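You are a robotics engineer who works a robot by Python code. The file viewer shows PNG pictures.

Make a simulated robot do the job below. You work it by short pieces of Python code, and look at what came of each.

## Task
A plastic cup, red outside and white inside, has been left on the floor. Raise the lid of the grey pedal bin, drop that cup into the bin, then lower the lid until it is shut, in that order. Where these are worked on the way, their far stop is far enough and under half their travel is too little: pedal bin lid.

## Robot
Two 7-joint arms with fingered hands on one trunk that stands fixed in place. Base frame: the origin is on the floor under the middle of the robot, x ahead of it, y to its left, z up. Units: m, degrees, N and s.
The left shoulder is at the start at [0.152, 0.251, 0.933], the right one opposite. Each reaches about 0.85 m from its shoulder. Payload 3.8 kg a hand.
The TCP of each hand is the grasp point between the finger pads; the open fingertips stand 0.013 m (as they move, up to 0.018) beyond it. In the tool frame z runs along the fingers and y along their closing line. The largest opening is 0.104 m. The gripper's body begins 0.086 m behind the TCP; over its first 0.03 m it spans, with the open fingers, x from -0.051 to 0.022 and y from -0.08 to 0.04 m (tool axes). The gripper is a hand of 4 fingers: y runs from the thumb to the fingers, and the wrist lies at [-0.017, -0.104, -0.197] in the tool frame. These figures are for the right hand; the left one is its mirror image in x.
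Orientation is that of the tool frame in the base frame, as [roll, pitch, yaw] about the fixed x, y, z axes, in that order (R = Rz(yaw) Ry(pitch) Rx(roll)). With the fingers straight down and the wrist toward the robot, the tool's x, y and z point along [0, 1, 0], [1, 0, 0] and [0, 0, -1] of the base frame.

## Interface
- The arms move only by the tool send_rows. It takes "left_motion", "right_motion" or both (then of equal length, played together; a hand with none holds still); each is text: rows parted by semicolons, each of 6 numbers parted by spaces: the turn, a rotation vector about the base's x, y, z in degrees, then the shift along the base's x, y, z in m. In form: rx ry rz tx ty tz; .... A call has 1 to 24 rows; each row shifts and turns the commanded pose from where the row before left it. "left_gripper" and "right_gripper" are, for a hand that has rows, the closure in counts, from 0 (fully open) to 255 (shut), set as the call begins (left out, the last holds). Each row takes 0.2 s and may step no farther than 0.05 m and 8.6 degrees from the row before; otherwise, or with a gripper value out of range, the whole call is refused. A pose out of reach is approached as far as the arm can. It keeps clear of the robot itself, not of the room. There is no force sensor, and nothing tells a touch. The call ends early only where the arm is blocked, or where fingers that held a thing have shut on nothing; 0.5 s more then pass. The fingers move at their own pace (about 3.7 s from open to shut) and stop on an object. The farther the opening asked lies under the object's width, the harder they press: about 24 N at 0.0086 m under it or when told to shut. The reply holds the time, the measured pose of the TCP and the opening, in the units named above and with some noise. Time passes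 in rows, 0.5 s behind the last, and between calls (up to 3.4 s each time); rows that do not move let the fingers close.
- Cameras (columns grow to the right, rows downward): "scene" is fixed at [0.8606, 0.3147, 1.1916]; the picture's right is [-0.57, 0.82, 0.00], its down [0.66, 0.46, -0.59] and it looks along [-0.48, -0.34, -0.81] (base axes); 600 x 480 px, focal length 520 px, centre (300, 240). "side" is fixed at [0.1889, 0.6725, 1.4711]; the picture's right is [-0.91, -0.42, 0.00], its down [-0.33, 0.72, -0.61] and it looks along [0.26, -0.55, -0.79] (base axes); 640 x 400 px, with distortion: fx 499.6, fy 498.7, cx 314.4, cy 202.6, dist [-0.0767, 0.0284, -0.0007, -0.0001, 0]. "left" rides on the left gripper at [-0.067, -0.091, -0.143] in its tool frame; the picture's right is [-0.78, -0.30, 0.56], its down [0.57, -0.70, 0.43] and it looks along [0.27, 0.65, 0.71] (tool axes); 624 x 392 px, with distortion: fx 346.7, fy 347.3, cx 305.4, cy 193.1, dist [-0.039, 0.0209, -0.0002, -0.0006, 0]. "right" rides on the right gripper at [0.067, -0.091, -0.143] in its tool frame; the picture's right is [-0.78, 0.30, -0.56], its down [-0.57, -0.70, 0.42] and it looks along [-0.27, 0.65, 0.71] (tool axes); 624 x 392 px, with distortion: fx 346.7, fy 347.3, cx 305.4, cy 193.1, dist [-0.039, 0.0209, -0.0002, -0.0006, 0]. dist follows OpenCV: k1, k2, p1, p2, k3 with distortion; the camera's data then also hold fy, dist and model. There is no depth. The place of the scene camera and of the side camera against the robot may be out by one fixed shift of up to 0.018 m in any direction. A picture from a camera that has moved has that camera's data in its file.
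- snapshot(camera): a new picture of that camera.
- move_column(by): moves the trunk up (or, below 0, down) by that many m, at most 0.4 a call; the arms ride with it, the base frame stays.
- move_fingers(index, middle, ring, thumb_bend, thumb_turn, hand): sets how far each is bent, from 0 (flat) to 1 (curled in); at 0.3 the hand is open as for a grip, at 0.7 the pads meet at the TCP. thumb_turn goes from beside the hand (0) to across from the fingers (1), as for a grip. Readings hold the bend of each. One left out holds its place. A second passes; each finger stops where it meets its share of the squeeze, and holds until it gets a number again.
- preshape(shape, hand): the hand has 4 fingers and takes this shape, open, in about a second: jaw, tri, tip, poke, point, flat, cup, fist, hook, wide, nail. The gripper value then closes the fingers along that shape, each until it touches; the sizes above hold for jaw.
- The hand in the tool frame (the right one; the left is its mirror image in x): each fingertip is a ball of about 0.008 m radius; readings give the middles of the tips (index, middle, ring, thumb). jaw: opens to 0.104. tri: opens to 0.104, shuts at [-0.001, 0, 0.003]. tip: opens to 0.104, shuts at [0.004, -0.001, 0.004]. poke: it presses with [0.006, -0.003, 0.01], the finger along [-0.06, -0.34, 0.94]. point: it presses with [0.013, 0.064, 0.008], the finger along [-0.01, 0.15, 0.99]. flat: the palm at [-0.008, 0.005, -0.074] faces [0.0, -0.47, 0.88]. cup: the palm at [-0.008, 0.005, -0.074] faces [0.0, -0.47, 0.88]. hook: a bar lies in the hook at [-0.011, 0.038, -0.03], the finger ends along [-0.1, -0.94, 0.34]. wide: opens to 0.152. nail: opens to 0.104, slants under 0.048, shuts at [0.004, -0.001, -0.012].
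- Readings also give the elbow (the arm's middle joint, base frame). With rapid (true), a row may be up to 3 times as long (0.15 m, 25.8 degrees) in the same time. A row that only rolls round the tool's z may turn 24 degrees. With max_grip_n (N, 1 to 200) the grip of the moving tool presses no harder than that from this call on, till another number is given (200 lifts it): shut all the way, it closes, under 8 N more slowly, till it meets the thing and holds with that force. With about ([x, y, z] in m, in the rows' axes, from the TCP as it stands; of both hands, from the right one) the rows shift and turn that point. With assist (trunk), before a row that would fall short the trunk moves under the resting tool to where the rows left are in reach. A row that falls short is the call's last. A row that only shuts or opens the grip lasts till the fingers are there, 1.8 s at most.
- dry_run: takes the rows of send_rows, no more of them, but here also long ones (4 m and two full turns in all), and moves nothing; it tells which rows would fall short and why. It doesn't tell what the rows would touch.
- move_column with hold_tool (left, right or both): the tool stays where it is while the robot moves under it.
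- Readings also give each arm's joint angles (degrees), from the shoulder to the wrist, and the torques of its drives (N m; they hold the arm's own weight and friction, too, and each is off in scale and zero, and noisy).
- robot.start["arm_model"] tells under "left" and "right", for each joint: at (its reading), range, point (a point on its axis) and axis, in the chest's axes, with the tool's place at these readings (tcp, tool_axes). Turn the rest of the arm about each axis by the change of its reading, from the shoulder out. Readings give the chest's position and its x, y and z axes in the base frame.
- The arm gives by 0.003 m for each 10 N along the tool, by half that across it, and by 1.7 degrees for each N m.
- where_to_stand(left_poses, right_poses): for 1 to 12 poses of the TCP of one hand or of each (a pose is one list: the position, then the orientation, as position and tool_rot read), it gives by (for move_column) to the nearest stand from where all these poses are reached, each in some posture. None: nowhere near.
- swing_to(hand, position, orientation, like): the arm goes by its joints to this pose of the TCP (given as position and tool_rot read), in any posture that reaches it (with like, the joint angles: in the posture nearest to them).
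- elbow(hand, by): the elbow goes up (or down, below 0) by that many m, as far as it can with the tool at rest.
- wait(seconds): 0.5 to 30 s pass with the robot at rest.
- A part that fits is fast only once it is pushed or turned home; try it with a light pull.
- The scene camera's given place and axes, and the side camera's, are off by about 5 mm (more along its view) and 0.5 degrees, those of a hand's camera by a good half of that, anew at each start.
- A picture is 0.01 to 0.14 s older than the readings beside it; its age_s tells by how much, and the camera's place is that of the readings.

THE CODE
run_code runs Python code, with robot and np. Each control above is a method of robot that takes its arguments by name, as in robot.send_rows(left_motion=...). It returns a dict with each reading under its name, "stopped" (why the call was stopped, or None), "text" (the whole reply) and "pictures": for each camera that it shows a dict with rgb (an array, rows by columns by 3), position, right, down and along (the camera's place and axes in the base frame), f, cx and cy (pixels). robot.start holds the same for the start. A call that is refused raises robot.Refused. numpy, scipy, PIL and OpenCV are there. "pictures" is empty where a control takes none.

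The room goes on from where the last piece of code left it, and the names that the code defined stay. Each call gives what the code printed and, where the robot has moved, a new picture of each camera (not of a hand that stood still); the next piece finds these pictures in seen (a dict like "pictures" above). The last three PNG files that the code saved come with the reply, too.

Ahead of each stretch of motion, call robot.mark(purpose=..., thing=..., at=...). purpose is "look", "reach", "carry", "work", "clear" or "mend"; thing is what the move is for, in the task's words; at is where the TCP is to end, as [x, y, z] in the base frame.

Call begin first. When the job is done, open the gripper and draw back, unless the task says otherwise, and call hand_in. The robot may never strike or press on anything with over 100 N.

Request:
begin()

```text
The code runs in /workdir/runs/start0.
time: 0.0
left_position: [0.5458, 0.2692, 0.7977]
left_tool_rot: [-179.9, 0.0, 90.0]
left_gripper_width: 0.1037
left_shape: jaw
left_bend: [0.3, 0.3, 0.3, 0.3, 0.98]
left_fingertips: [[-0.0127, 0.0589, 0.003], [0.0106, 0.0597, 0.0041], [0.0345, 0.0606, -0.0009], [-0.0002, -0.0596, 0.001]]
left_joint angles: [65.2, 44.5, -18.3, 134.9, 50.7, -115.5, 46.3]
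left_joint torques: [10.13, 5.55, 3.53, 1.7, -0.63, 0.44, -0.05]
left_elbow: [0.3363, 0.4705, 0.7828]
right_position: [0.5553, -0.182, 0.7564]
right_tool_rot: [-179.8, 0.1, 90.1]
right_gripper_width: 0.1036
right_shape: jaw
right_bend: [0.3, 0.3, 0.3, 0.3, 0.98]
right_fingertips: [[0.0116, 0.0587, 0.0028], [-0.0106, 0.0605, 0.0039], [-0.0355, 0.0593, -0.0001], [-0.0004, -0.0592, 0.0007]]
right_joint angles: [79.9, 43.6, -49.8, 133.7, -133.3, 106.6, -113.9]
right_joint torques: [8.43, 1.63, 7.7, 1.76, -1.06, -0.36, 0.12]
right_elbow: [0.375, -0.455, 0.8221]
trunk travel left (down, up): [-0.09, 0.666]
chest position: [0.1386, 0.0003, 0.9374]
chest axes: [[0.9333, -0.0001, -0.3592], [0.0, 1.0, -0.0002], [0.3592, 0.0002, 0.9333]]
at 0 s; pictures: scene, right, left, side
```

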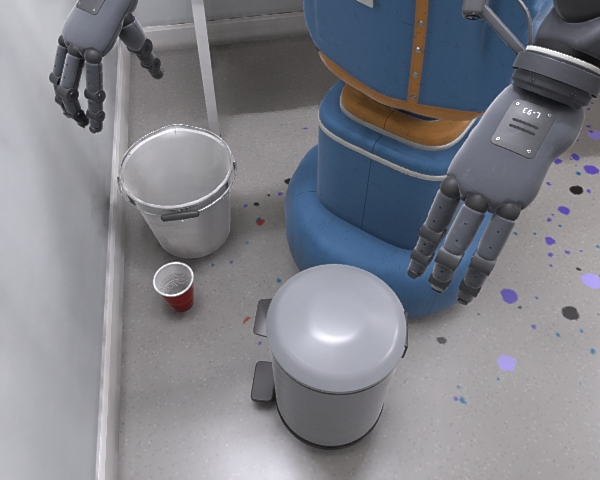

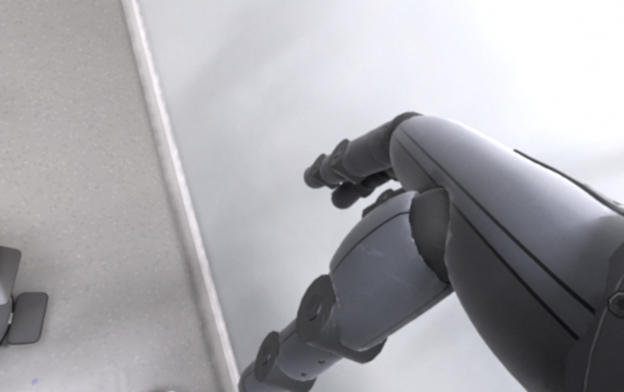

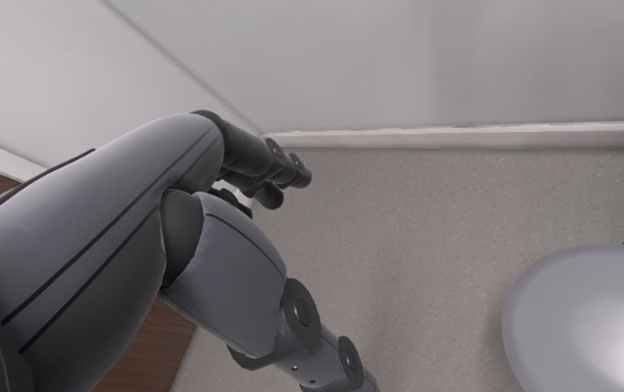

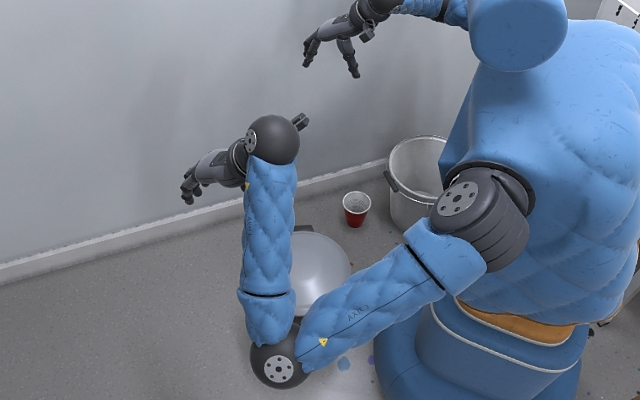

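```python
import numpy as np, cv2, json
from PIL import Image
S=robot.start
print(S.keys())
for k,p in S['pictures'].items():
    print(k,{a:(b if a!='rgb' else b.shape) for a,b in p.items()})
print(json.dumps(S['arm_model'],default=str))
def crop(p,x0,y0,x1,y1,s,name):
    im=Image.fromarray(p['rgb'][y0:y1,x0:x1]).resize(((x1-x0)*s,(y1-y0)*s),Image.BICUBIC); im.save(name)
P=S['pictures']
crop(P['scene'],230,240,430,460,5,'a.png')
crop(P['scene'],100,110,260,330,5,'b.png')
crop(P['side'],260,120,460,320,5,'c.png')
```

```text
dict_keys(['stopped', 'text', 'time', 'left_position', 'left_tool_rot', 'left_gripper_width', 'left_shape', 'left_bend', 'left_fingertips', 'left_joint angles', 'left_joint torques', 'left_elbow', 'right_position', 'right_tool_rot', 'right_gripper_width', 'right_shape', 'right_bend', 'right_fingertips', 'right_joint angles', 'right_joint torques', 'right_elbow', 'trunk travel left (down, up)', 'chest position', 'chest axes', 'pictures', 'arm_model'])
scene {'position': array([0.8606, 0.3147, 1.1916]), 'right': array([-0.5726,  0.8199,  0.    ]), 'down': array([ 0.663 ,  0.463 , -0.5882]), 'along': array([-0.4822, -0.3368, -0.8087]), 'f': 520.5, 'cx': 300.0, 'cy': 240.0, 'age_s': 0.078, 'rgb': (480, 600, 3)}
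right {'position': array([ 0.464 , -0.1158,  0.9003]), 'right': array([ 0.2967, -0.7756,  0.5572]), 'down': array([-0.7009, -0.5732, -0.4246]), 'along': array([ 0.6487, -0.2646, -0.7136]), 'f': 346.7, 'cx': 305.4, 'cy': 193.1, 'fy': 347.3, 'dist': array([-0.039 ,  0.0209, -0.0002, -0.0006,  0.    ]), 'model': 'radial', 'age_s': 0.033, 'rgb': (392, 624, 3)}
left {'position': array([0.455 , 0.2026, 0.94  ]), 'right': array([-0.2968, -0.7745, -0.5587]), 'down': array([-0.702 ,  0.5736, -0.4221]), 'along': array([ 0.6474,  0.2668, -0.7139]), 'f': 346.7, 'cx': 305.4, 'cy': 193.1, 'fy': 347.3, 'dist': array([-0.039 ,  0.0209, -0.0002, -0.0006,  0.    ]), 'model': 'radial', 'age_s': 0.05, 'rgb': (392, 624, 3)}
side {'position': array([0.1889, 0.6725, 1.4711]), 'right': array([-0.9064, -0.4225,  0.    ]), 'down': array([-0.3349,  0.7184, -0.6097]), 'along': array([ 0.2576, -0.5527, -0.7926]), 'f': 499.6, 'cx': 314.4, 'cy': 202.6, 'fy': 498.7, 'dist': array([-0.0767,  0.0284, -0.0007, -0.0001,  0.    ]), 'model': 'radial', 'age_s': 0.093, 'rgb': (400, 640, 3)}
{"left": {"at": [65.17, 44.48, -18.28, 134.93, 50.73, -115.46, 46.32], "range": [[-66.0, 170.0], [-23.0, 147.0], [-147.0, 147.0], [2.0, 144.0], [-164.0, 164.0], [-115.0, 115.0], [-172.0, 172.0]], "point": [[0.015, 0.1815, -0.0002], [0.0149, 0.2505, -0.0002], [0.0777, 0.3182, -0.0288], [0.2418, 0.4698, -0.0728], [0.2642, 0.4175, 0.0091], [0.2565, 0.2853, 0.1621], [0.3033, 0.2853, 0.1332]], "axis": [[0.0001, -1.0, -0.0002], [0.4153, -0.0001, 0.9097], [-0.649, -0.7007, 0.2962], [0.4751, -0.6774, -0.5617], [0.0378, 0.6534, -0.7561], [-0.3799, -0.6904, -0.6156], [-0.8507, -0.0005, 0.5256]], "slides": [false, false, false, false, false, false, false], "tcp": [0.4252, 0.2686, 0.0169], "tool_axes": [[-0.0003, 1.0, 0.0005], [0.9317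, 0.0001, 0.3631], [0.3631, 0.0006, -0.9317]]}, "right": {"at": [79.87, 43.61, -49.79, 133.73, -133.29, 106.57, -113.9], "range": [[-66.0, 170.0], [-23.0, 147.0], [-147.0, 147.0], [2.0, 144.0], [-164.0, 164.0], [-115.0, 115.0], [-172.0, 172.0]], "point": [[0.015, -0.1818, -0.0003], [0.015, -0.2508, -0.0003], [0.084, -0.3175, -0.0123], [0.2636, -0.4568, -0.024], [0.2881, -0.3768, 0.0302], [0.2803, -0.1995, 0.1274], [0.3271, -0.1995, 0.0985]], "axis": [[0.0001, -1.0, -0.0002], [-0.1709, 0.0002, -0.9853], [0.7134, -0.6897, -0.1238], [-0.3083, -0.4676, 0.8284], [-0.0384, 0.8763, 0.4803], [-0.4805, 0.4053, -0.7778], [0.8507, -0.0001, -0.5256]], "slides": [false, false, false, false, false, false, false], "tcp": [0.449, -0.1827, -0.0178], "tool_axes": [[0.0002, 1.0, 0.0001], [0.9317, -0.0002, 0.3631], [0.3631, 0.0, -0.9317]]}}
at 0 s; pictures: a.png, b.png, c.png
```

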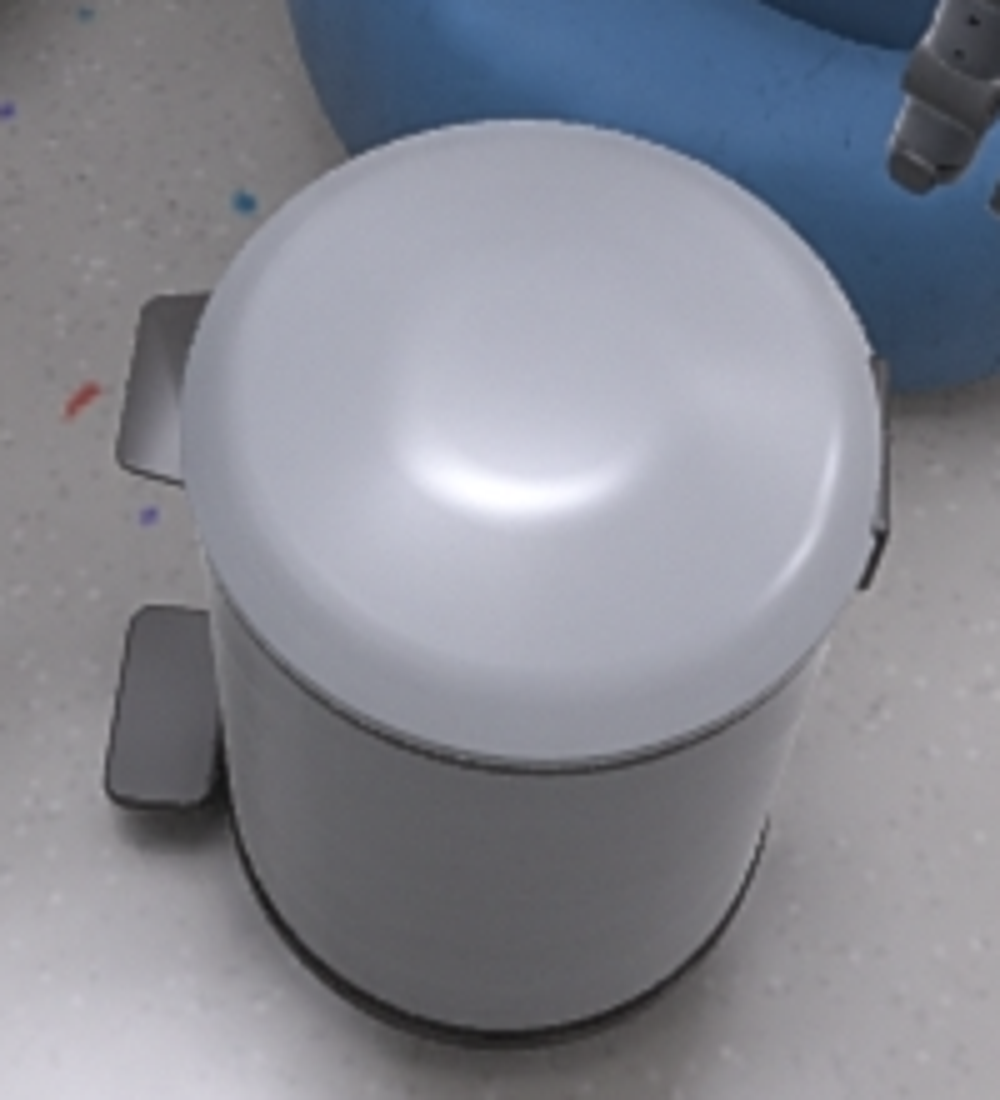

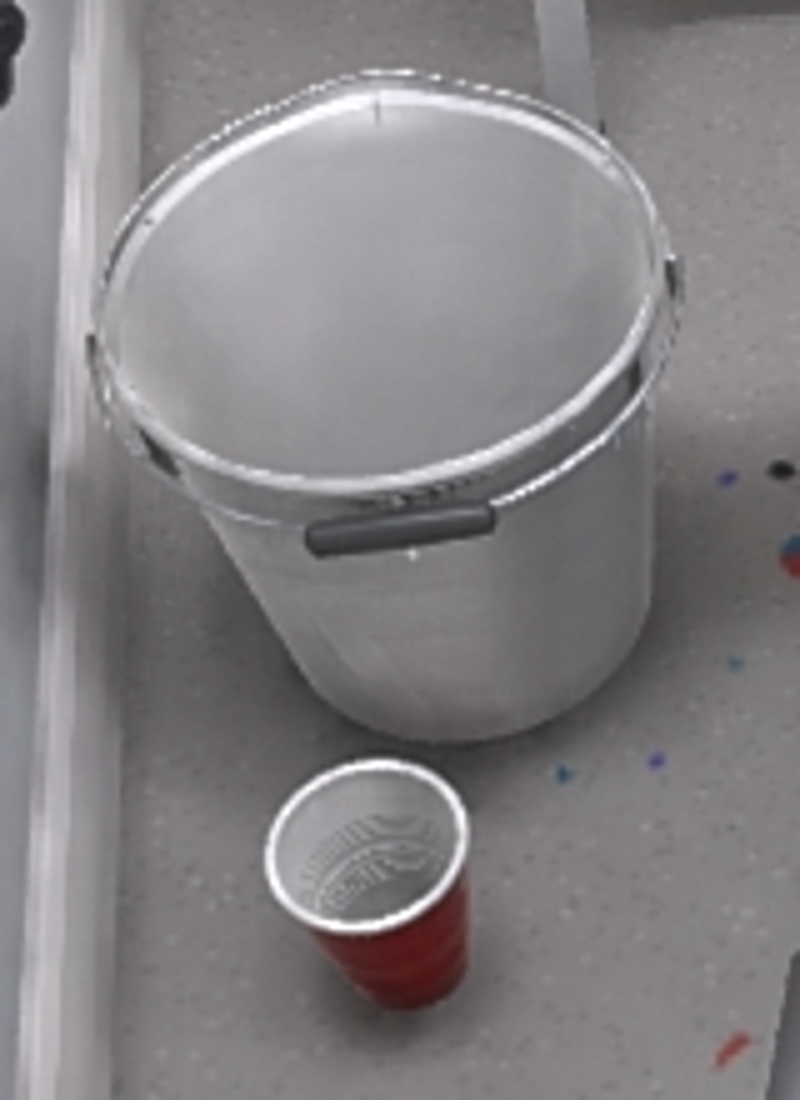

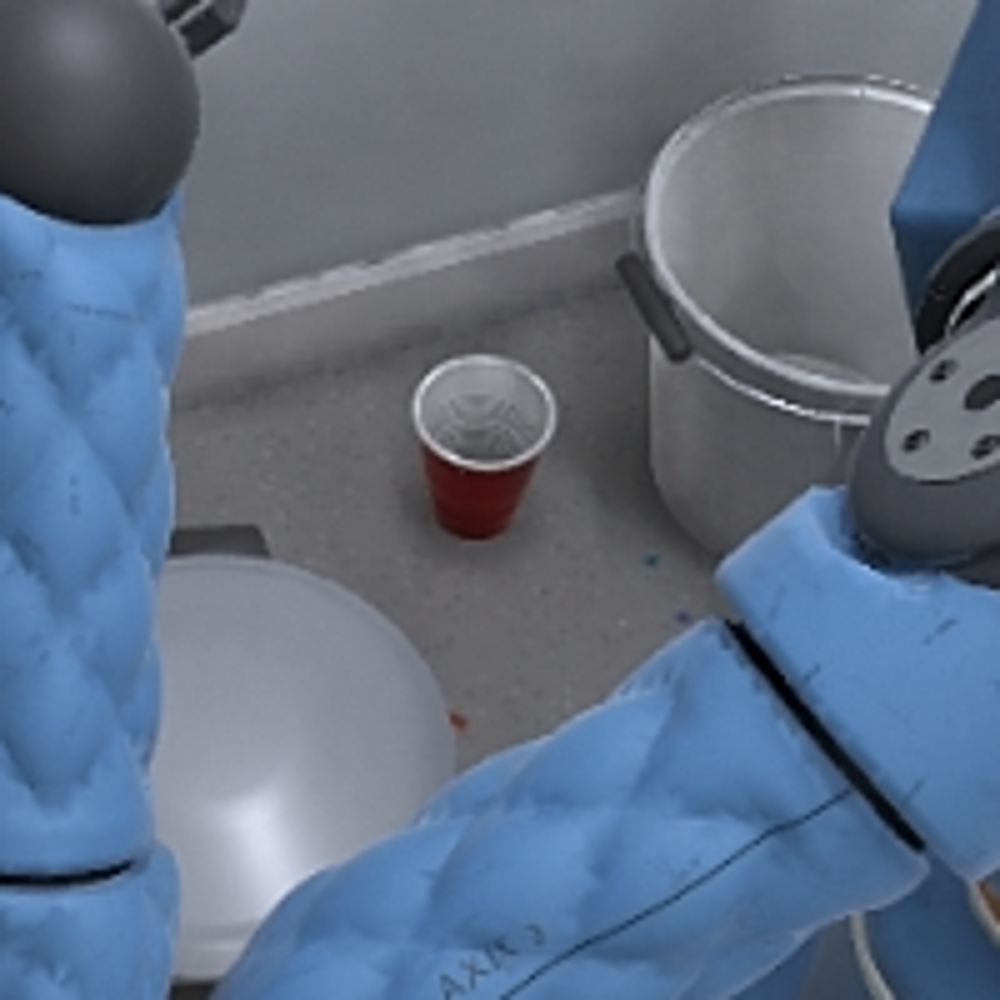

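```python
from scipy.optimize import least_squares
from scipy.spatial.transform import Rotation as Rot
np.set_printoptions(precision=4,suppress=True)
def K(p): return np.array([[p['f'],0,p['cx']],[0,p.get('fy',p['f']),p['cy']],[0,0,1.]])
def D(p): return np.array(p.get('dist',np.zeros(5)),float)
def RC(p): return np.array([p['right'],p['down'],p['along']],float)
def ray(p,u,v):
    x=cv2.undistortPoints(np.array([[[u,v]]],float),K(p),D(p))[0,0]
    d=RC(p).T@np.array([x[0],x[1],1]); return np.array(p['position'],float),d/np.linalg.norm(d)
def onz(p,u,v,z):
    o,d=ray(p,u,v); return o+d*(z-o[2])/d[2]
def proj(p,X):
    X=np.atleast_2d(np.array(X,float)); c=(X-p['position'])@RC(p).T
    return cv2.projectPoints(c,np.zeros(3),np.zeros(3),K(p),D(p))[0][:,0]
def tri(obs):
    A=np.zeros((3,3));b=np.zeros(3);rs=[]
    for p,u,v in obs:
        o,d=ray(p,u,v);M=np.eye(3)-np.outer(d,d);A+=M;b+=M@o;rs.append((o,M))
    X=np.linalg.solve(A,b);return X,[float(np.linalg.norm(M@(X-o))) for o,M in rs]
sc,sd,lf,rt=P['scene'],P['side'],P['left'],P['right']
print('cup rim',tri([(sc,100+367/5-.5,110+846/5-.5),(sd,260+484/5-.5,120+412/5-.5)]))
print('red spot',tri([(sc,230+84/5-.5,240+400/5-.5),(sd,260+457/5-.5,120+719/5-.5)]))
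print('teal spot',tri([(sc,100+563/5-.5,110+773/5-.5),(sd,260+651/5-.5,120+559/5-.5)]))
print('tab corner',tri([(sc,230+147/5-.5,240+298/5-.5),(sd,260+260/5-.5,120+526/5-.5)]))
print('bucket handle',tri([(sc,100+400/5-.5,110+530/5-.5),(sd,260+653/5-.5,120+307/5-.5)]))
for u,v in [(125,230),(120,470),(130,100)]: print('wall',onz(sc,u,v,0))
for u,v in [(300,200),(380,180),(0,285)]: print('wall',onz(sd,u,v,0))
crop(rt,0,220,120,392,6,'a.png')
crop(lf,470,220,624,392,6,'b.png')
crop(sd,200,200,400,400,5,'c.png')
```

```text
cup rim (array([ 0.496 , -0.313 ,  0.1376]), [0.0055681082873951454, 0.005568108287395035])
red spot (array([ 0.4408, -0.1462,  0.0276]), [0.006505808501773789, 0.00650580850177384])
teal spot (array([ 0.366 , -0.3208,  0.0321]), [0.005421831741562651, 0.005421831741562647])
tab corner (array([ 0.5212, -0.0154,  0.3752]), [0.004593154075678666, 0.004593154075678732])
bucket handle (array([ 0.4025, -0.3478,  0.2572]), [0.005283965298972793, 0.005283965298972694])
wall [ 0.4087 -0.6138  0.    ]
wall [ 0.8704 -0.1489  0.    ]
wall [-0.0068 -1.0209  0.    ]
wall [ 0.7209 -0.3418  0.    ]
wall [ 0.4843 -0.56    0.    ]
wall [1.4816 0.4157 0.    ]
at 0 s; pictures: a.png, b.png, c.png
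```

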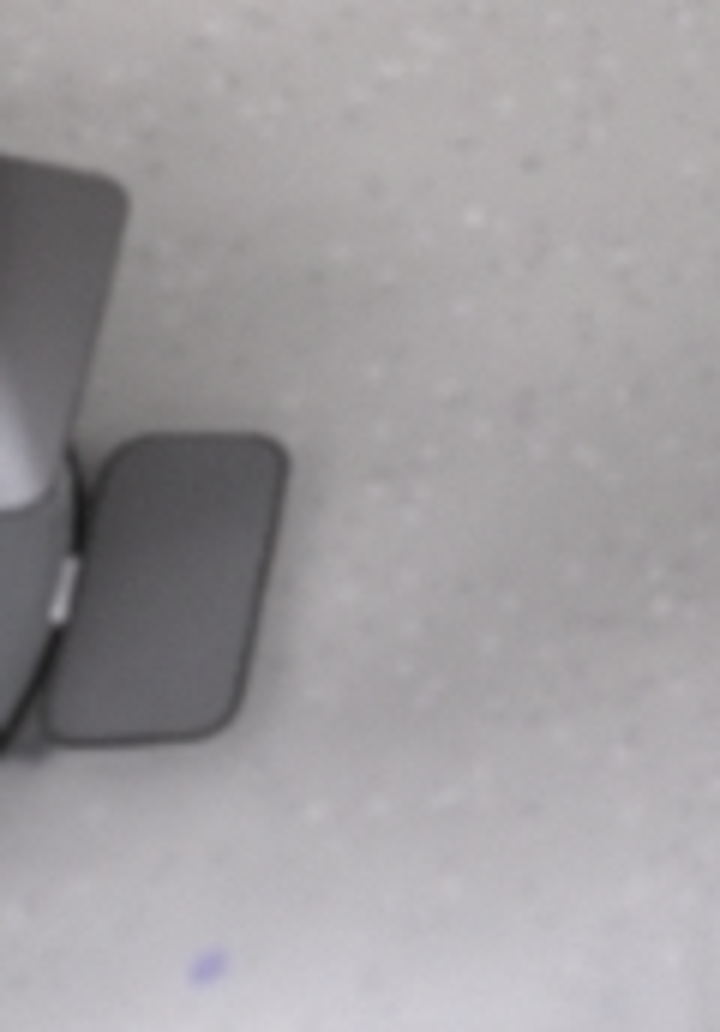

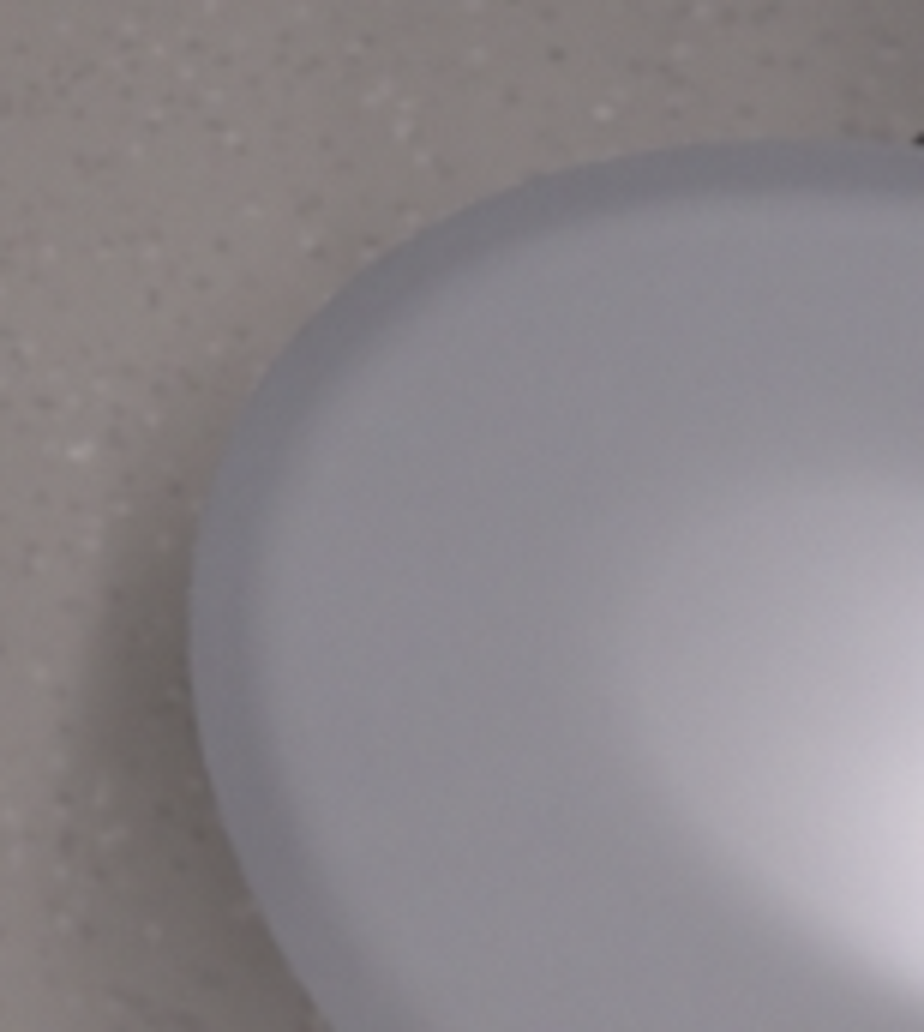

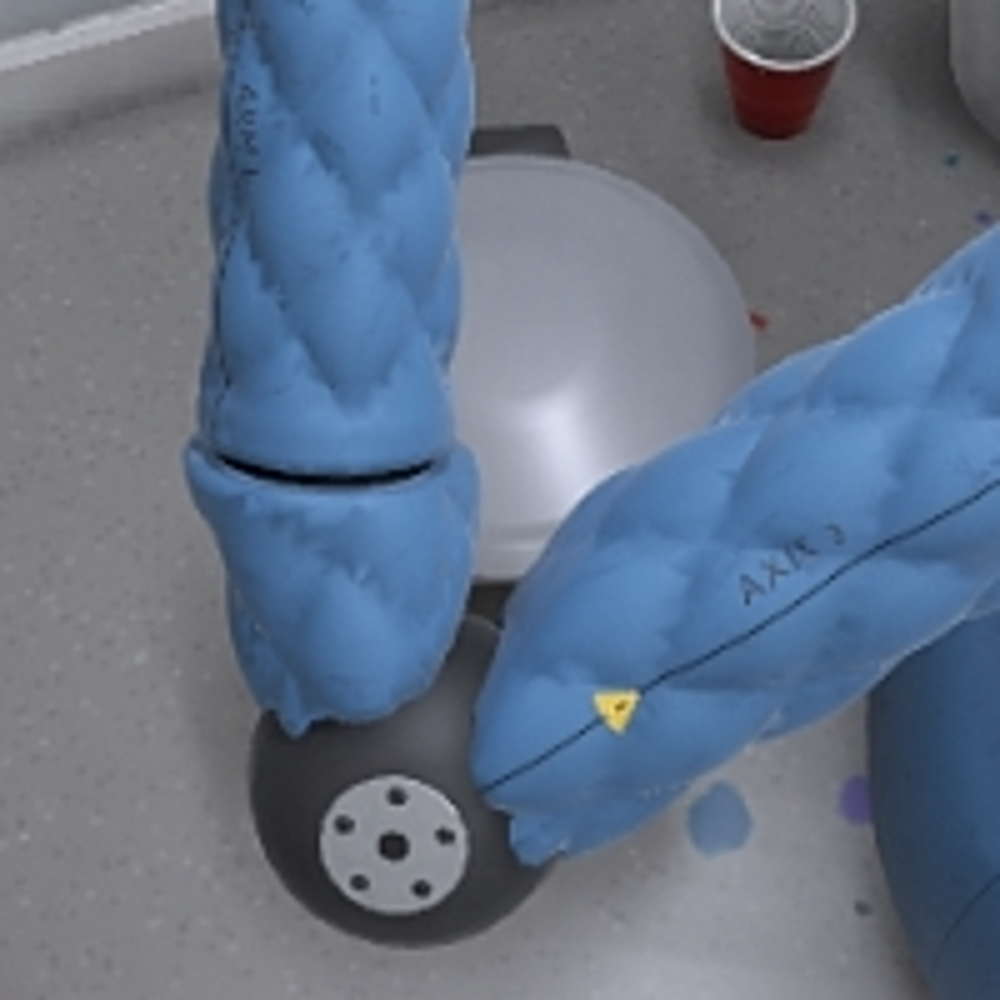

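```python
def Rm(rpy): return Rot.from_euler('xyz',rpy,degrees=True).as_matrix()
def tips(r,h): return np.array(r[h+'_position'])+np.array(r[h+'_fingertips'])@Rm(r[h+'_tool_rot']).T
from PIL import ImageDraw
def view(p,box,s,name,pts=None,lines=None,gam=1.0):
    x0,y0,x1,y1=box
    a=p['rgb'][y0:y1,x0:x1]
    a=(255*(a/255.)**gam).astype(np.uint8)
    im=Image.fromarray(a).resize(((x1-x0)*s,(y1-y0)*s),Image.BICUBIC); d=ImageDraw.Draw(im)
    f=lambda X:[((u-x0+.5)*s,(v-y0+.5)*s) for u,v in proj(p,X)]
    if pts is not None:
        for u,v in f(pts): d.ellipse([u-3,v-3,u+3,v+3],fill=(0,255,0))
    for L in (lines or []): d.line(f(L),fill=(255,255,0),width=1)
    if name: im.save(name)
    return im
T=np.vstack([tips(S,'left'),tips(S,'right')])
view(sc,(30,30,190,150),7,'a.png',T,gam=.7)
view(sc,(380,200,520,320),7,'b.png',T,gam=.7)
view(sd,(160,20,380,220),5,'c.png',T,gam=.7)
print(proj(sc,T),proj(sd,T))
```

```text
[[410.8322 281.3941]
 [433.8647 295.6954]
 [459.9935 307.4942]
 [478.733  202.4492]
 [ 90.3558 133.4679]
 [ 77.2256 127.8859]
 [ 63.3407 117.1159]
 [151.1276  78.6673]] [[199.7889 187.9961]
 [192.1764 197.6816]
 [183.3819 205.7015]
 [255.1695 215.5424]
 [301.7125  68.0551]
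 [305.177   62.8679]
 [310.1745  55.6971]
 [351.1992  77.8668]]
at 0 s; pictures: a.png, b.png, c.png
```

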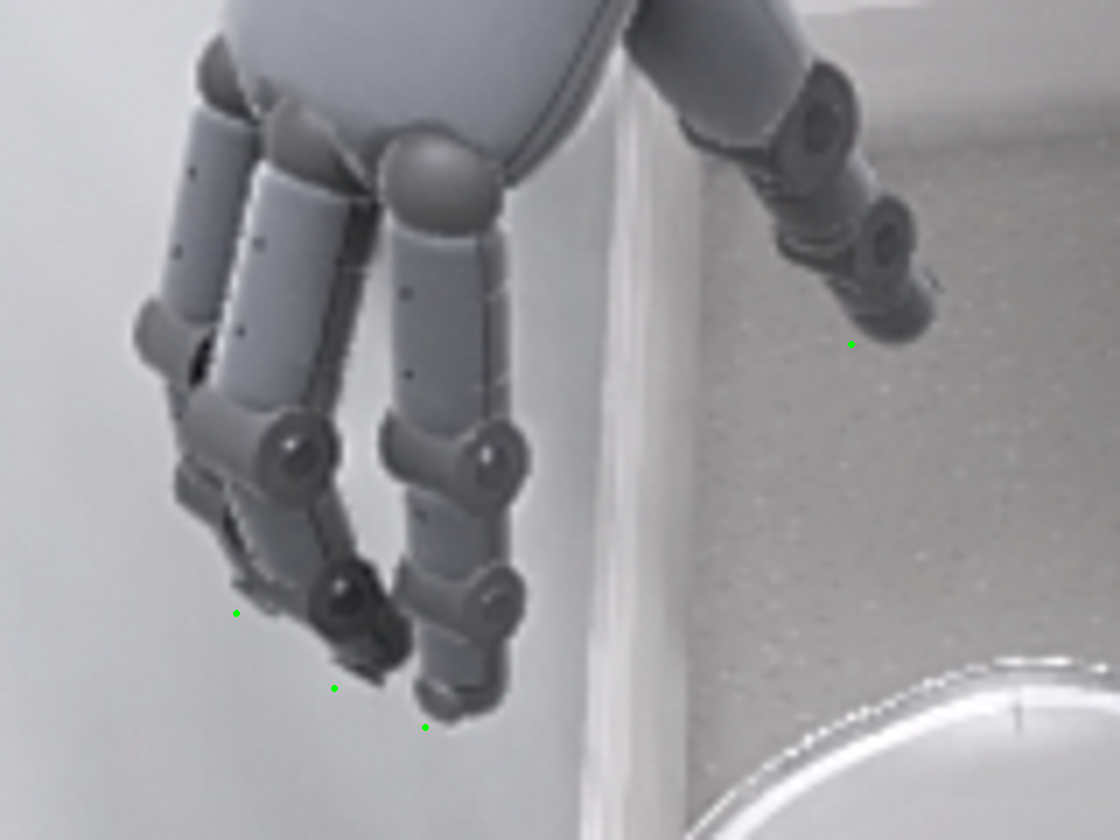

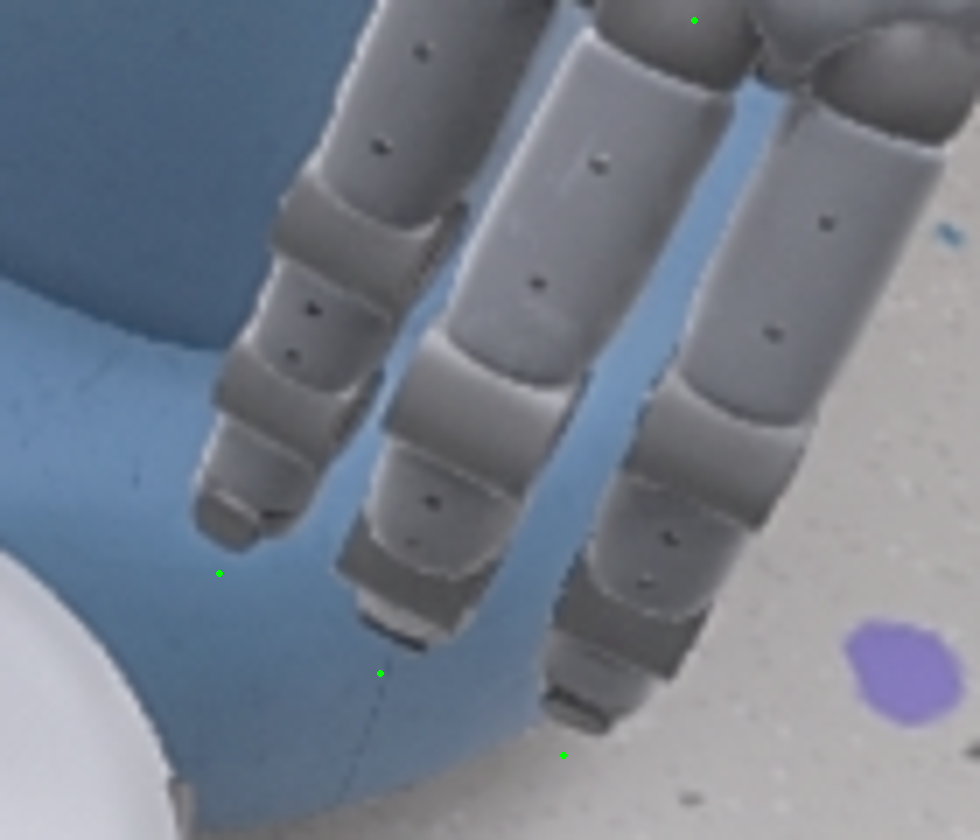

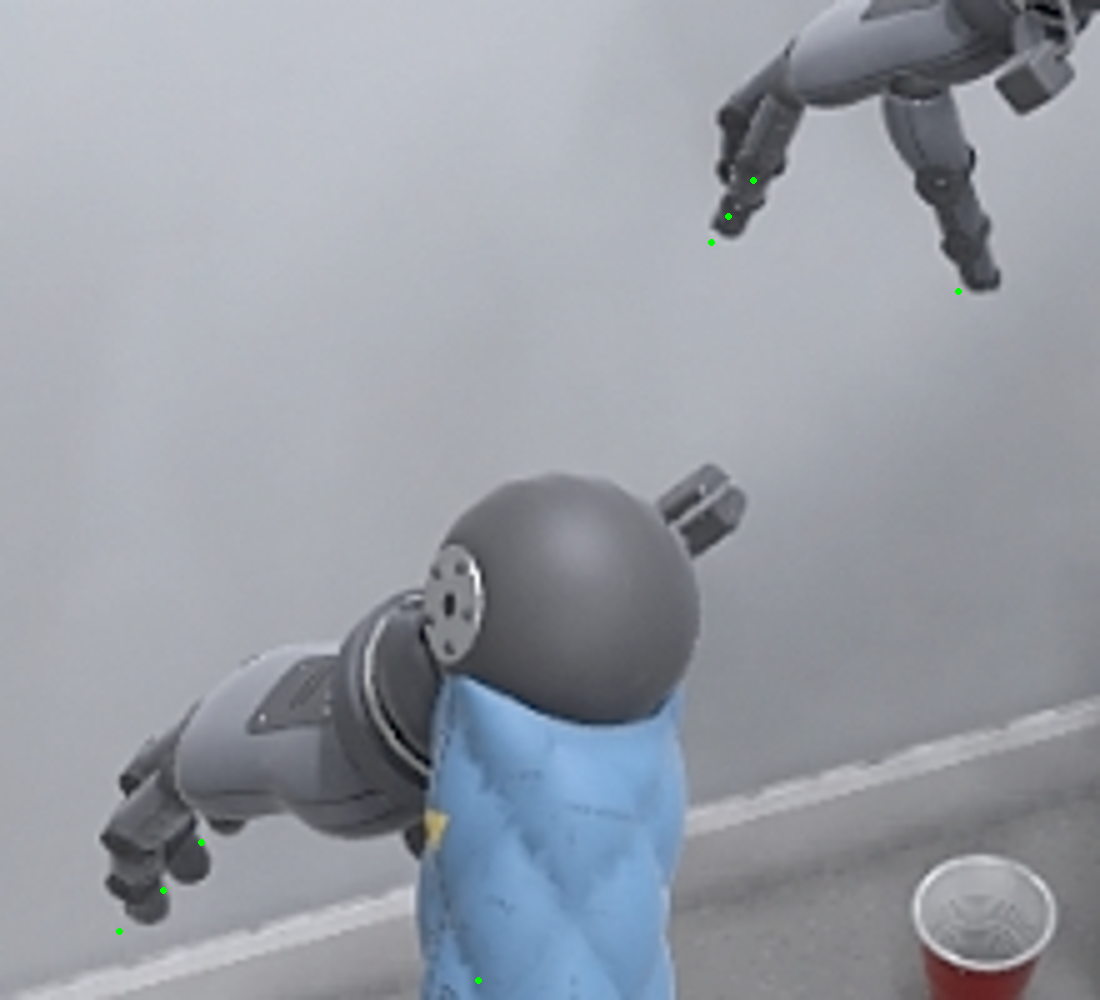

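```python
def cp(x0,y0,s,u,v): return (x0+u/s-.5,y0+v/s-.5)
TL,TR=tips(S,'left'),tips(S,'right')
known=[('scene',TR[0],cp(30,30,7,465,682)),('scene',TR[1],cp(30,30,7,378,642)),('scene',TR[3],cp(30,30,7,893,305)),
('scene',TL[0],cp(380,200,7,255,497)),('scene',TL[1],cp(380,200,7,415,597)),('scene',TL[2],cp(380,200,7,597,680)),
('side',TR[0],cp(160,20,5,730,222)),('side',TR[3],cp(160,20,5,981,274)),('side',TL[2],cp(160,20,5,147,902)),('side',TL[1],cp(160,20,5,188,861)),('side',TL[0],cp(160,20,5,227,813))]
ties=[(0,[('scene',cp(230,240,5,84,400)),('side',cp(260,120,5,455,718))]),
(0,[('scene',cp(100,110,5,563,773)),('side',cp(260,120,5,651,559))]),
(0,[('scene',cp(100,110,5,657,761)),('side',cp(260,120,5,684,617))]),
(0,[('scene',cp(230,240,5,150,516)),('right',cp(0,220,6,208,967))]),
(None,[('scene',cp(100,110,5,367,846)),('side',cp(260,120,5,484,412))]),
(None,[('scene',cp(230,240,5,149,299)),('side',cp(260,120,5,258,527)),('right',cp(0,220,6,42,502))]),
(None,[('scene',cp(230,240,5,119,465)),('right',cp(0,220,6,123,186))]),
(None,[('scene',cp(230,240,5,110,797)),('right',cp(0,220,6,281,441))]),
(None,[('scene',cp(230,240,5,136,610)),('right',cp(0,220,6,231,729))]),
]
cams=['scene','side','right']
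def corr(p,dp,rv):
    q=dict(p);R=Rot.from_rotvec(rv).as_matrix()
    q['position']=np.array(p['position'])+dp
    for k in('right','down','along'): q[k]=R@np.array(p[k])
    return q
def build(x):
    return {c:corr(P[c],x[3+6*i:6+6*i]+(x[:3] if i<2 else 0),x[6+6*i:9+6*i]) for i,c in enumerate(cams)}
def res(x):
    C=build(x);r=list(x[:3]/.01)
    for i in range(3):
        k=1 if i<2 else .6
        r+=list(x[3+6*i:6+6*i]/(.004*k))+list(x[6+6*i:9+6*i]/(np.radians(.35)*k))
    for c,X,uv in known: r+=list((proj(C[c],X)[0]-uv)/1.0)
    for j,(z,obs) in enumerate(ties):
        X=x[21+3*j:24+3*j]
        if z is not None:r.append((X[2]-z)/.001)
        for c,uv in obs:r+=list((proj(C[c],X)[0]-uv)/.5)
    return np.array(r)
x0=np.concatenate([np.zeros(21)]+[tri([(P[c],*uv) for c,uv in o])[0] for z,o in ties])
sol=least_squares(res,x0);xs=sol.x
print(xs[:3],xs[3:21].reshape(3,6),xs[21:].reshape(-1,3),np.round(sol.fun,1),sep='\n')
C=build(xs)
def fix(name,p):
    if name in('scene','side'):
        i=cams.index(name);return corr(p,xs[3+6*i:6+6*i]+xs[:3],xs[6+6*i:9+6*i])
    return p
```

```text
[ 0.0061  0.0067 -0.0041]
[[ 0.0013 -0.0021 -0.     -0.0065 -0.0042  0.0043]
 [-0.0004  0.0032 -0.0006 -0.0001  0.0029  0.0021]
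 [-0.0004  0.0016  0.0002  0.0029  0.0013  0.0002]]
[[ 0.4486 -0.1547 -0.0001]
 [ 0.3713 -0.3359  0.0001]
 [ 0.3348 -0.2993 -0.0001]
 [ 0.4802 -0.0874 -0.    ]
 [ 0.5042 -0.3252  0.111 ]
 [ 0.5291 -0.0186  0.3554]
 [ 0.5865  0.0132  0.3539]
 [ 0.6114 -0.0049  0.0414]
 [ 0.5348 -0.0502  0.0401]]
[ 0.6  0.7 -0.4  0.3 -0.5 -0.  -1.1 -0.7  0.7 -0.1  0.8 -0.2 -0.   0.5
  0.3 -0.2  0.7  0.1  0.8  0.3  0.1  0.5 -0.1 -0.   0.2 -0.5 -0.3 -0.2
  0.3 -0.   0.1  0.2 -0.3  0.3  0.1 -0.3 -0.4 -0.4  0.1  0.1  0.4 -0.1
  0.4 -0.1 -0.2 -0.5 -0.6  0.4  0.1 -0.1  0.4  0.5 -0.  -0.1  0.1 -0.2
 -0.2 -0.1 -0.   0.1 -0.   0.1 -0.   0.1  0.1  0.1 -0.2 -0.2  0.3  0.5
 -0.3 -0.2 -0.1  0.3 -0.1  0.2 -0.  -0.2  0.  -0.2  0.  -0.2  0.  -0.1
  0. ]
at 0 s; pictures: none, as the robot has not moved
```

```python
C['left']=P['left']
sc,sd,rt=C['scene'],C['side'],C['right']
def circ(c,r,n=200):
    t=np.linspace(0,2*np.pi,n);return np.c_[c[0]+r*np.cos(t),c[1]+r*np.sin(t),np.full(n,c[2])]
def fitc(obs,x0,z=None):
    def f(x):
        zz=x[2] if z is None else z
        r=[(np.linalg.norm(onz(p,*uv,zz)[:2]-x[:2])-x[3])*1000 for p,uv in obs]
        return r+[(x[2]-zz)*1000]
    s=least_squares(f,x0);return s.x,np.round(s.fun,1)
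A=lambda u,v:(sc,cp(230,240,5,u,v))
lid=[A(222,588),A(300,675),A(400,735),A(540,762),A(660,748),A(780,680),A(850,580),A(880,450),A(850,305),A(750,192),A(640,135),A(530,119),A(400,137),A(290,195),A(210,292),A(181,420)]
lid+=[(sd,cp(200,200,5,u,v)) for u,v in[(480,155),(560,159),(650,192),(720,262),(752,345)]]
lid+=[(lf,cp(470,220,6,u,v)) for u,v in[(780,139),(600,162),(400,245),(260,385),(190,600),(215,810),(310,1000)]]
print('lid',fitc(lid,[.5,.12,.35,.12]))
print('bottom',fitc([A(232,840),A(270,930),A(350,1005),A(500,1048),A(620,1027),A(710,955),A(765,850)],[.5,.12,0,.12],0))
B=lambda u,v:(sc,cp(100,110,5,u,v)); Cc=lambda u,v:(sd,cp(260,120,5,u,v))
print('cup',fitc([B(265,857),B(380,758),B(470,835),B(350,935),B(295,792),B(440,900),Cc(412,410),Cc(484,354),Cc(557,412),Cc(486,471)],[.5,-.32,.11,.045]))
print('cupbot',fitc([B(365,995),B(405,1010),B(445,997),B(465,970),Cc(440,522),Cc(475,540),Cc(508,527)],[.5,-.32,0,.03],0))
print('bucket',fitc([B(100,320),B(170,460),B(340,492),B(520,455),B(640,340),B(665,260),B(590,135),B(400,80),B(200,160),Cc(643,220),Cc(700,120),Cc(840,78),Cc(700,335),Cc(850,395)],[.3,-.45,.26,.13]))
for z in(.34,.35,.36,.37): print('hinge',z,onz(sc,*cp(230,240,5,884,360),z),onz(sc,*cp(230,240,5,886,530),z),onz(sd,*cp(200,200,5,490,582),z))
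view(sc,(380,290,430,380),12,'a.png',gam=.7)
view(sc,(240,285,290,345),16,'b.png',gam=.7)
```

```text
lid (array([0.4873, 0.1211, 0.3541, 0.1248]), array([ 1.5,  1. ,  1.4,  1.1,  2. ,  1. , -1.8, -2.3,  0.8,  1.1,  1.9,
        0.8,  1.3,  1.8,  1.6, -0.2,  3.2,  0.9, -0.6, -3.8, -4.1, -2.6,
       -3.1, -2.7, -2.1, -0.9,  1. ,  1.8,  0. ]))
bottom (array([0.4866, 0.1209, 0.    , 0.1276]), array([-0.7,  0.9,  0.3, -0.9,  0.7, -0.5,  0.3,  0. ]))
cup (array([ 0.5038, -0.3251,  0.1121,  0.0501]), array([-0.7,  0.4, -0.7,  0.3,  0.5,  0. , -0.3,  0.3, -0.6,  0.8,  0. ]))
cupbot (array([ 0.5038, -0.3255,  0.    ,  0.0301]), array([ 0. ,  0.4,  0.7, -0.3, -1. ,  0.2, -0. ,  0. ]))
bucket (array([ 0.306 , -0.4607,  0.2559,  0.1398]), array([-1.5,  4.3, -3. ,  0.2, -2.7, -0.8, -1.7,  6. , -3. ,  1.4, -3.2,
        0.3,  4.6, -0.8,  0. ]))
hinge 0.34 [0.3887 0.2112 0.34  ] [0.4476 0.2437 0.34  ] [0.4484 0.2305 0.34  ]
hinge 0.35 [0.3943 0.2124 0.35  ] [0.4526 0.2446 0.35  ] [0.4462 0.2345 0.35  ]
hinge 0.36 [0.4    0.2137 0.36  ] [0.4575 0.2455 0.36  ] [0.4439 0.2385 0.36  ]
hinge 0.37 [0.4056 0.215  0.37  ] [0.4625 0.2464 0.37  ] [0.4417 0.2425 0.37  ]
at 0 s; pictures: a.png, b.png
```

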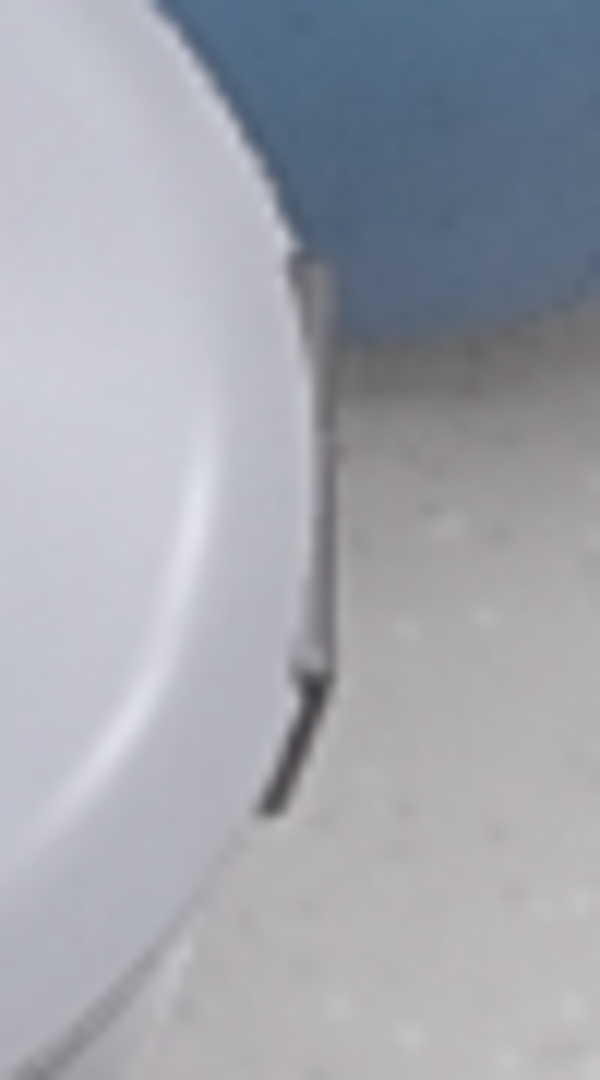

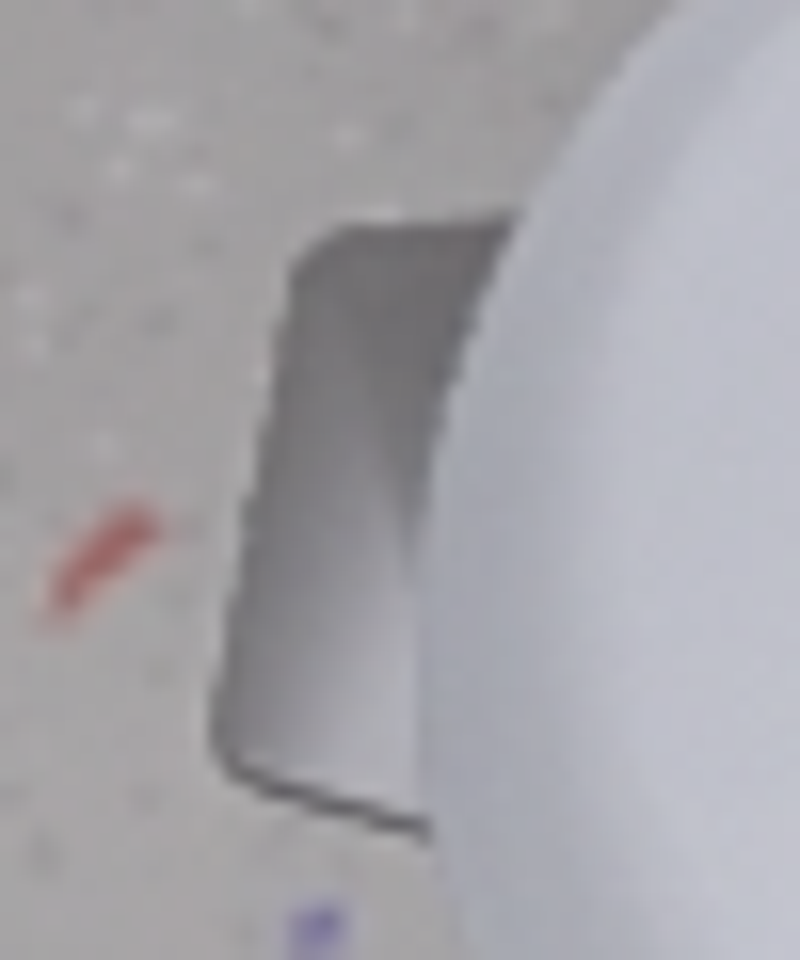

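```python
W=np.array([onz(sc,*cp(100,110,5,120,800),0),onz(sc,*cp(100,110,5,112,1080),0),onz(sc,*cp(100,110,5,140,50),0),onz(sc,118,470,0),onz(sd,*cp(260,120,5,200,405),0),onz(sd,*cp(260,120,5,600,288),0)])
print(W, (W[:,0]-W[:,1])/2**.5)
BC=np.array([.487,.121,0]);ang=np.radians(-60.2)
f=np.array([np.cos(ang),np.sin(ang),0]);a=np.array([-f[1],f[0],0]);up=np.array([0,0,1.])
H=BC-.126*f+.35*up
CUP=np.array([.504,-.325,0])
def rpy(R): return Rot.from_matrix(R).as_euler('xyz',degrees=True)
def pose(p,R): return [float(v) for v in list(p)+list(rpy(R))]
def RV(ax,deg): return Rot.from_rotvec(np.array(ax,float)*np.radians(deg)).as_matrix()
R0=np.array([[0,1,0],[1,0,0],[0,0,-1.]]).T
def Rtool(yaw,tilt,side=0): return RV(up,yaw)@RV([1,0,0],side)@RV([0,1,0],tilt)@R0   # tilt>0: fingers point back toward the thumb side
for yaw in(-45,-20,0,30):
  for tilt in(0,10,20):
    R=Rtool(yaw,tilt);d=RV(up,yaw)@[1,0,0]
    p=CUP+.043*d+.09*up
    r=robot.where_to_stand(right_poses=[pose(p,R)])
    print(yaw,tilt,p+R@[-.017,-.104,-.197],r['text'])
```

```text
[[ 0.5222 -0.5227  0.    ]
 [ 0.6427 -0.4016  0.    ]
 [ 0.0878 -0.9608  0.    ]
 [ 0.8872 -0.155   0.    ]
 [ 0.7229 -0.3237  0.    ]
 [ 0.4942 -0.5579  0.    ]] [0.7388 0.7384 0.7414 0.737  0.7401 0.744 ]
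-45 0 [ 0.4488 -0.2939  0.287 ] by: None
-45 10 [ 0.4742 -0.3192  0.3021] by: None
-45 20 [ 0.5009 -0.346   0.3107] by: None
-20 0 [ 0.4409 -0.3201  0.287 ] by: None
-20 10 [ 0.4745 -0.3324  0.3021] by: None
-20 20 [ 0.5101 -0.3453  0.3107] by: None
0 0 [ 0.443 -0.342  0.287] by: None
0 10 [ 0.4788 -0.342   0.3021] by: None
0 20 [ 0.5166 -0.342   0.3107] by: None
30 0 [ 0.4597 -0.3702  0.287 ] by: None
30 10 [ 0.4907 -0.3523  0.3021] by: None
30 20 [ 0.5235 -0.3334  0.3107] by: None
at 0 s; pictures: scene, side
```

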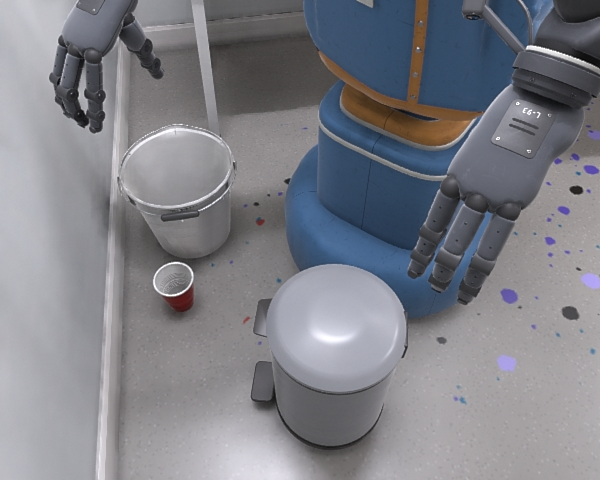

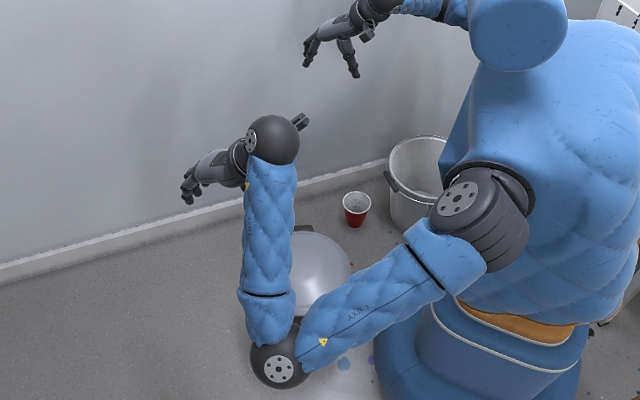

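```python
import time
WR=np.array([-.017,-.104,-.197])
t0=time.time()
def wts(p,R,h='right'):
    r=robot.where_to_stand(**{h+'_poses':[pose(p,R)]});return r.get('by'),r
print(wts(np.array([.46,-.325,.2]),R0)[1])
for x in(.3,.46,.55,.7):
    for z in(.06,.08,.1,.12,.15,.2,.25):
        print(x,z,wts(np.array([x,-.325,z]),R0)[0],end=' | ')
    print()
print(time.time()-t0)
r=robot.dry_run(right_motion='0 0 0 -0.09 -0.14 -0.3; 0 0 0 0 0 -0.36');print(r)
```

```text
{'stopped': None, 'text': 'by: 0.0', 'by': 0.0, 'pictures': {}}
0.3 0.06 None | 0.3 0.08 None | 0.3 0.1 None | 0.3 0.12 None | 0.3 0.15 None | 0.3 0.2 0.0 | 0.3 0.25 0.0 | 
0.46 0.06 None | 0.46 0.08 None | 0.46 0.1 None | 0.46 0.12 None | 0.46 0.15 None | 0.46 0.2 0.0 | 0.46 0.25 0.0 | 
0.55 0.06 None | 0.55 0.08 None | 0.55 0.1 None | 0.55 0.12 None | 0.55 0.15 None | 0.55 0.2 None | 0.55 0.25 0.0 | 
0.7 0.06 None | 0.7 0.08 None | 0.7 0.1 None | 0.7 0.12 None | 0.7 0.15 None | 0.7 0.2 None | 0.7 0.25 None | 
3.6865947246551514
{'stopped': None, 'text': 'right hand would fall short: row 1, 2 (row 1: joint 5 at its end (1 is at the shoulder); short by 0.072 m and 0.0 degrees; the last pose is in reach with the trunk moved by -0.05 m; with assist the robot looks for a place from which the rows are in reach)\nright fingertips at the last pose, as now bent (base frame): [[0.523, -0.311, 0.095], [0.524, -0.334, 0.094], [0.523, -0.358, 0.098], [0.404, -0.323, 0.097]]', 'right hand would fall short': 'row 1, 2 (row 1: joint 5 at its end (1 is at the shoulder); short by 0.072 m and 0.0 degrees; the last pose is in reach with the trunk moved by -0.05 m; with assist the robot looks for a place from which the rows are in reach)', 'right fingertips at the last pose, as now bent (base frame)': [[0.523, -0.311, 0.095], [0.524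, -0.334, 0.094], [0.523, -0.358, 0.098], [0.404, -0.323, 0.097]], 'pictures': {}}
at 0 s; pictures: scene, side
```

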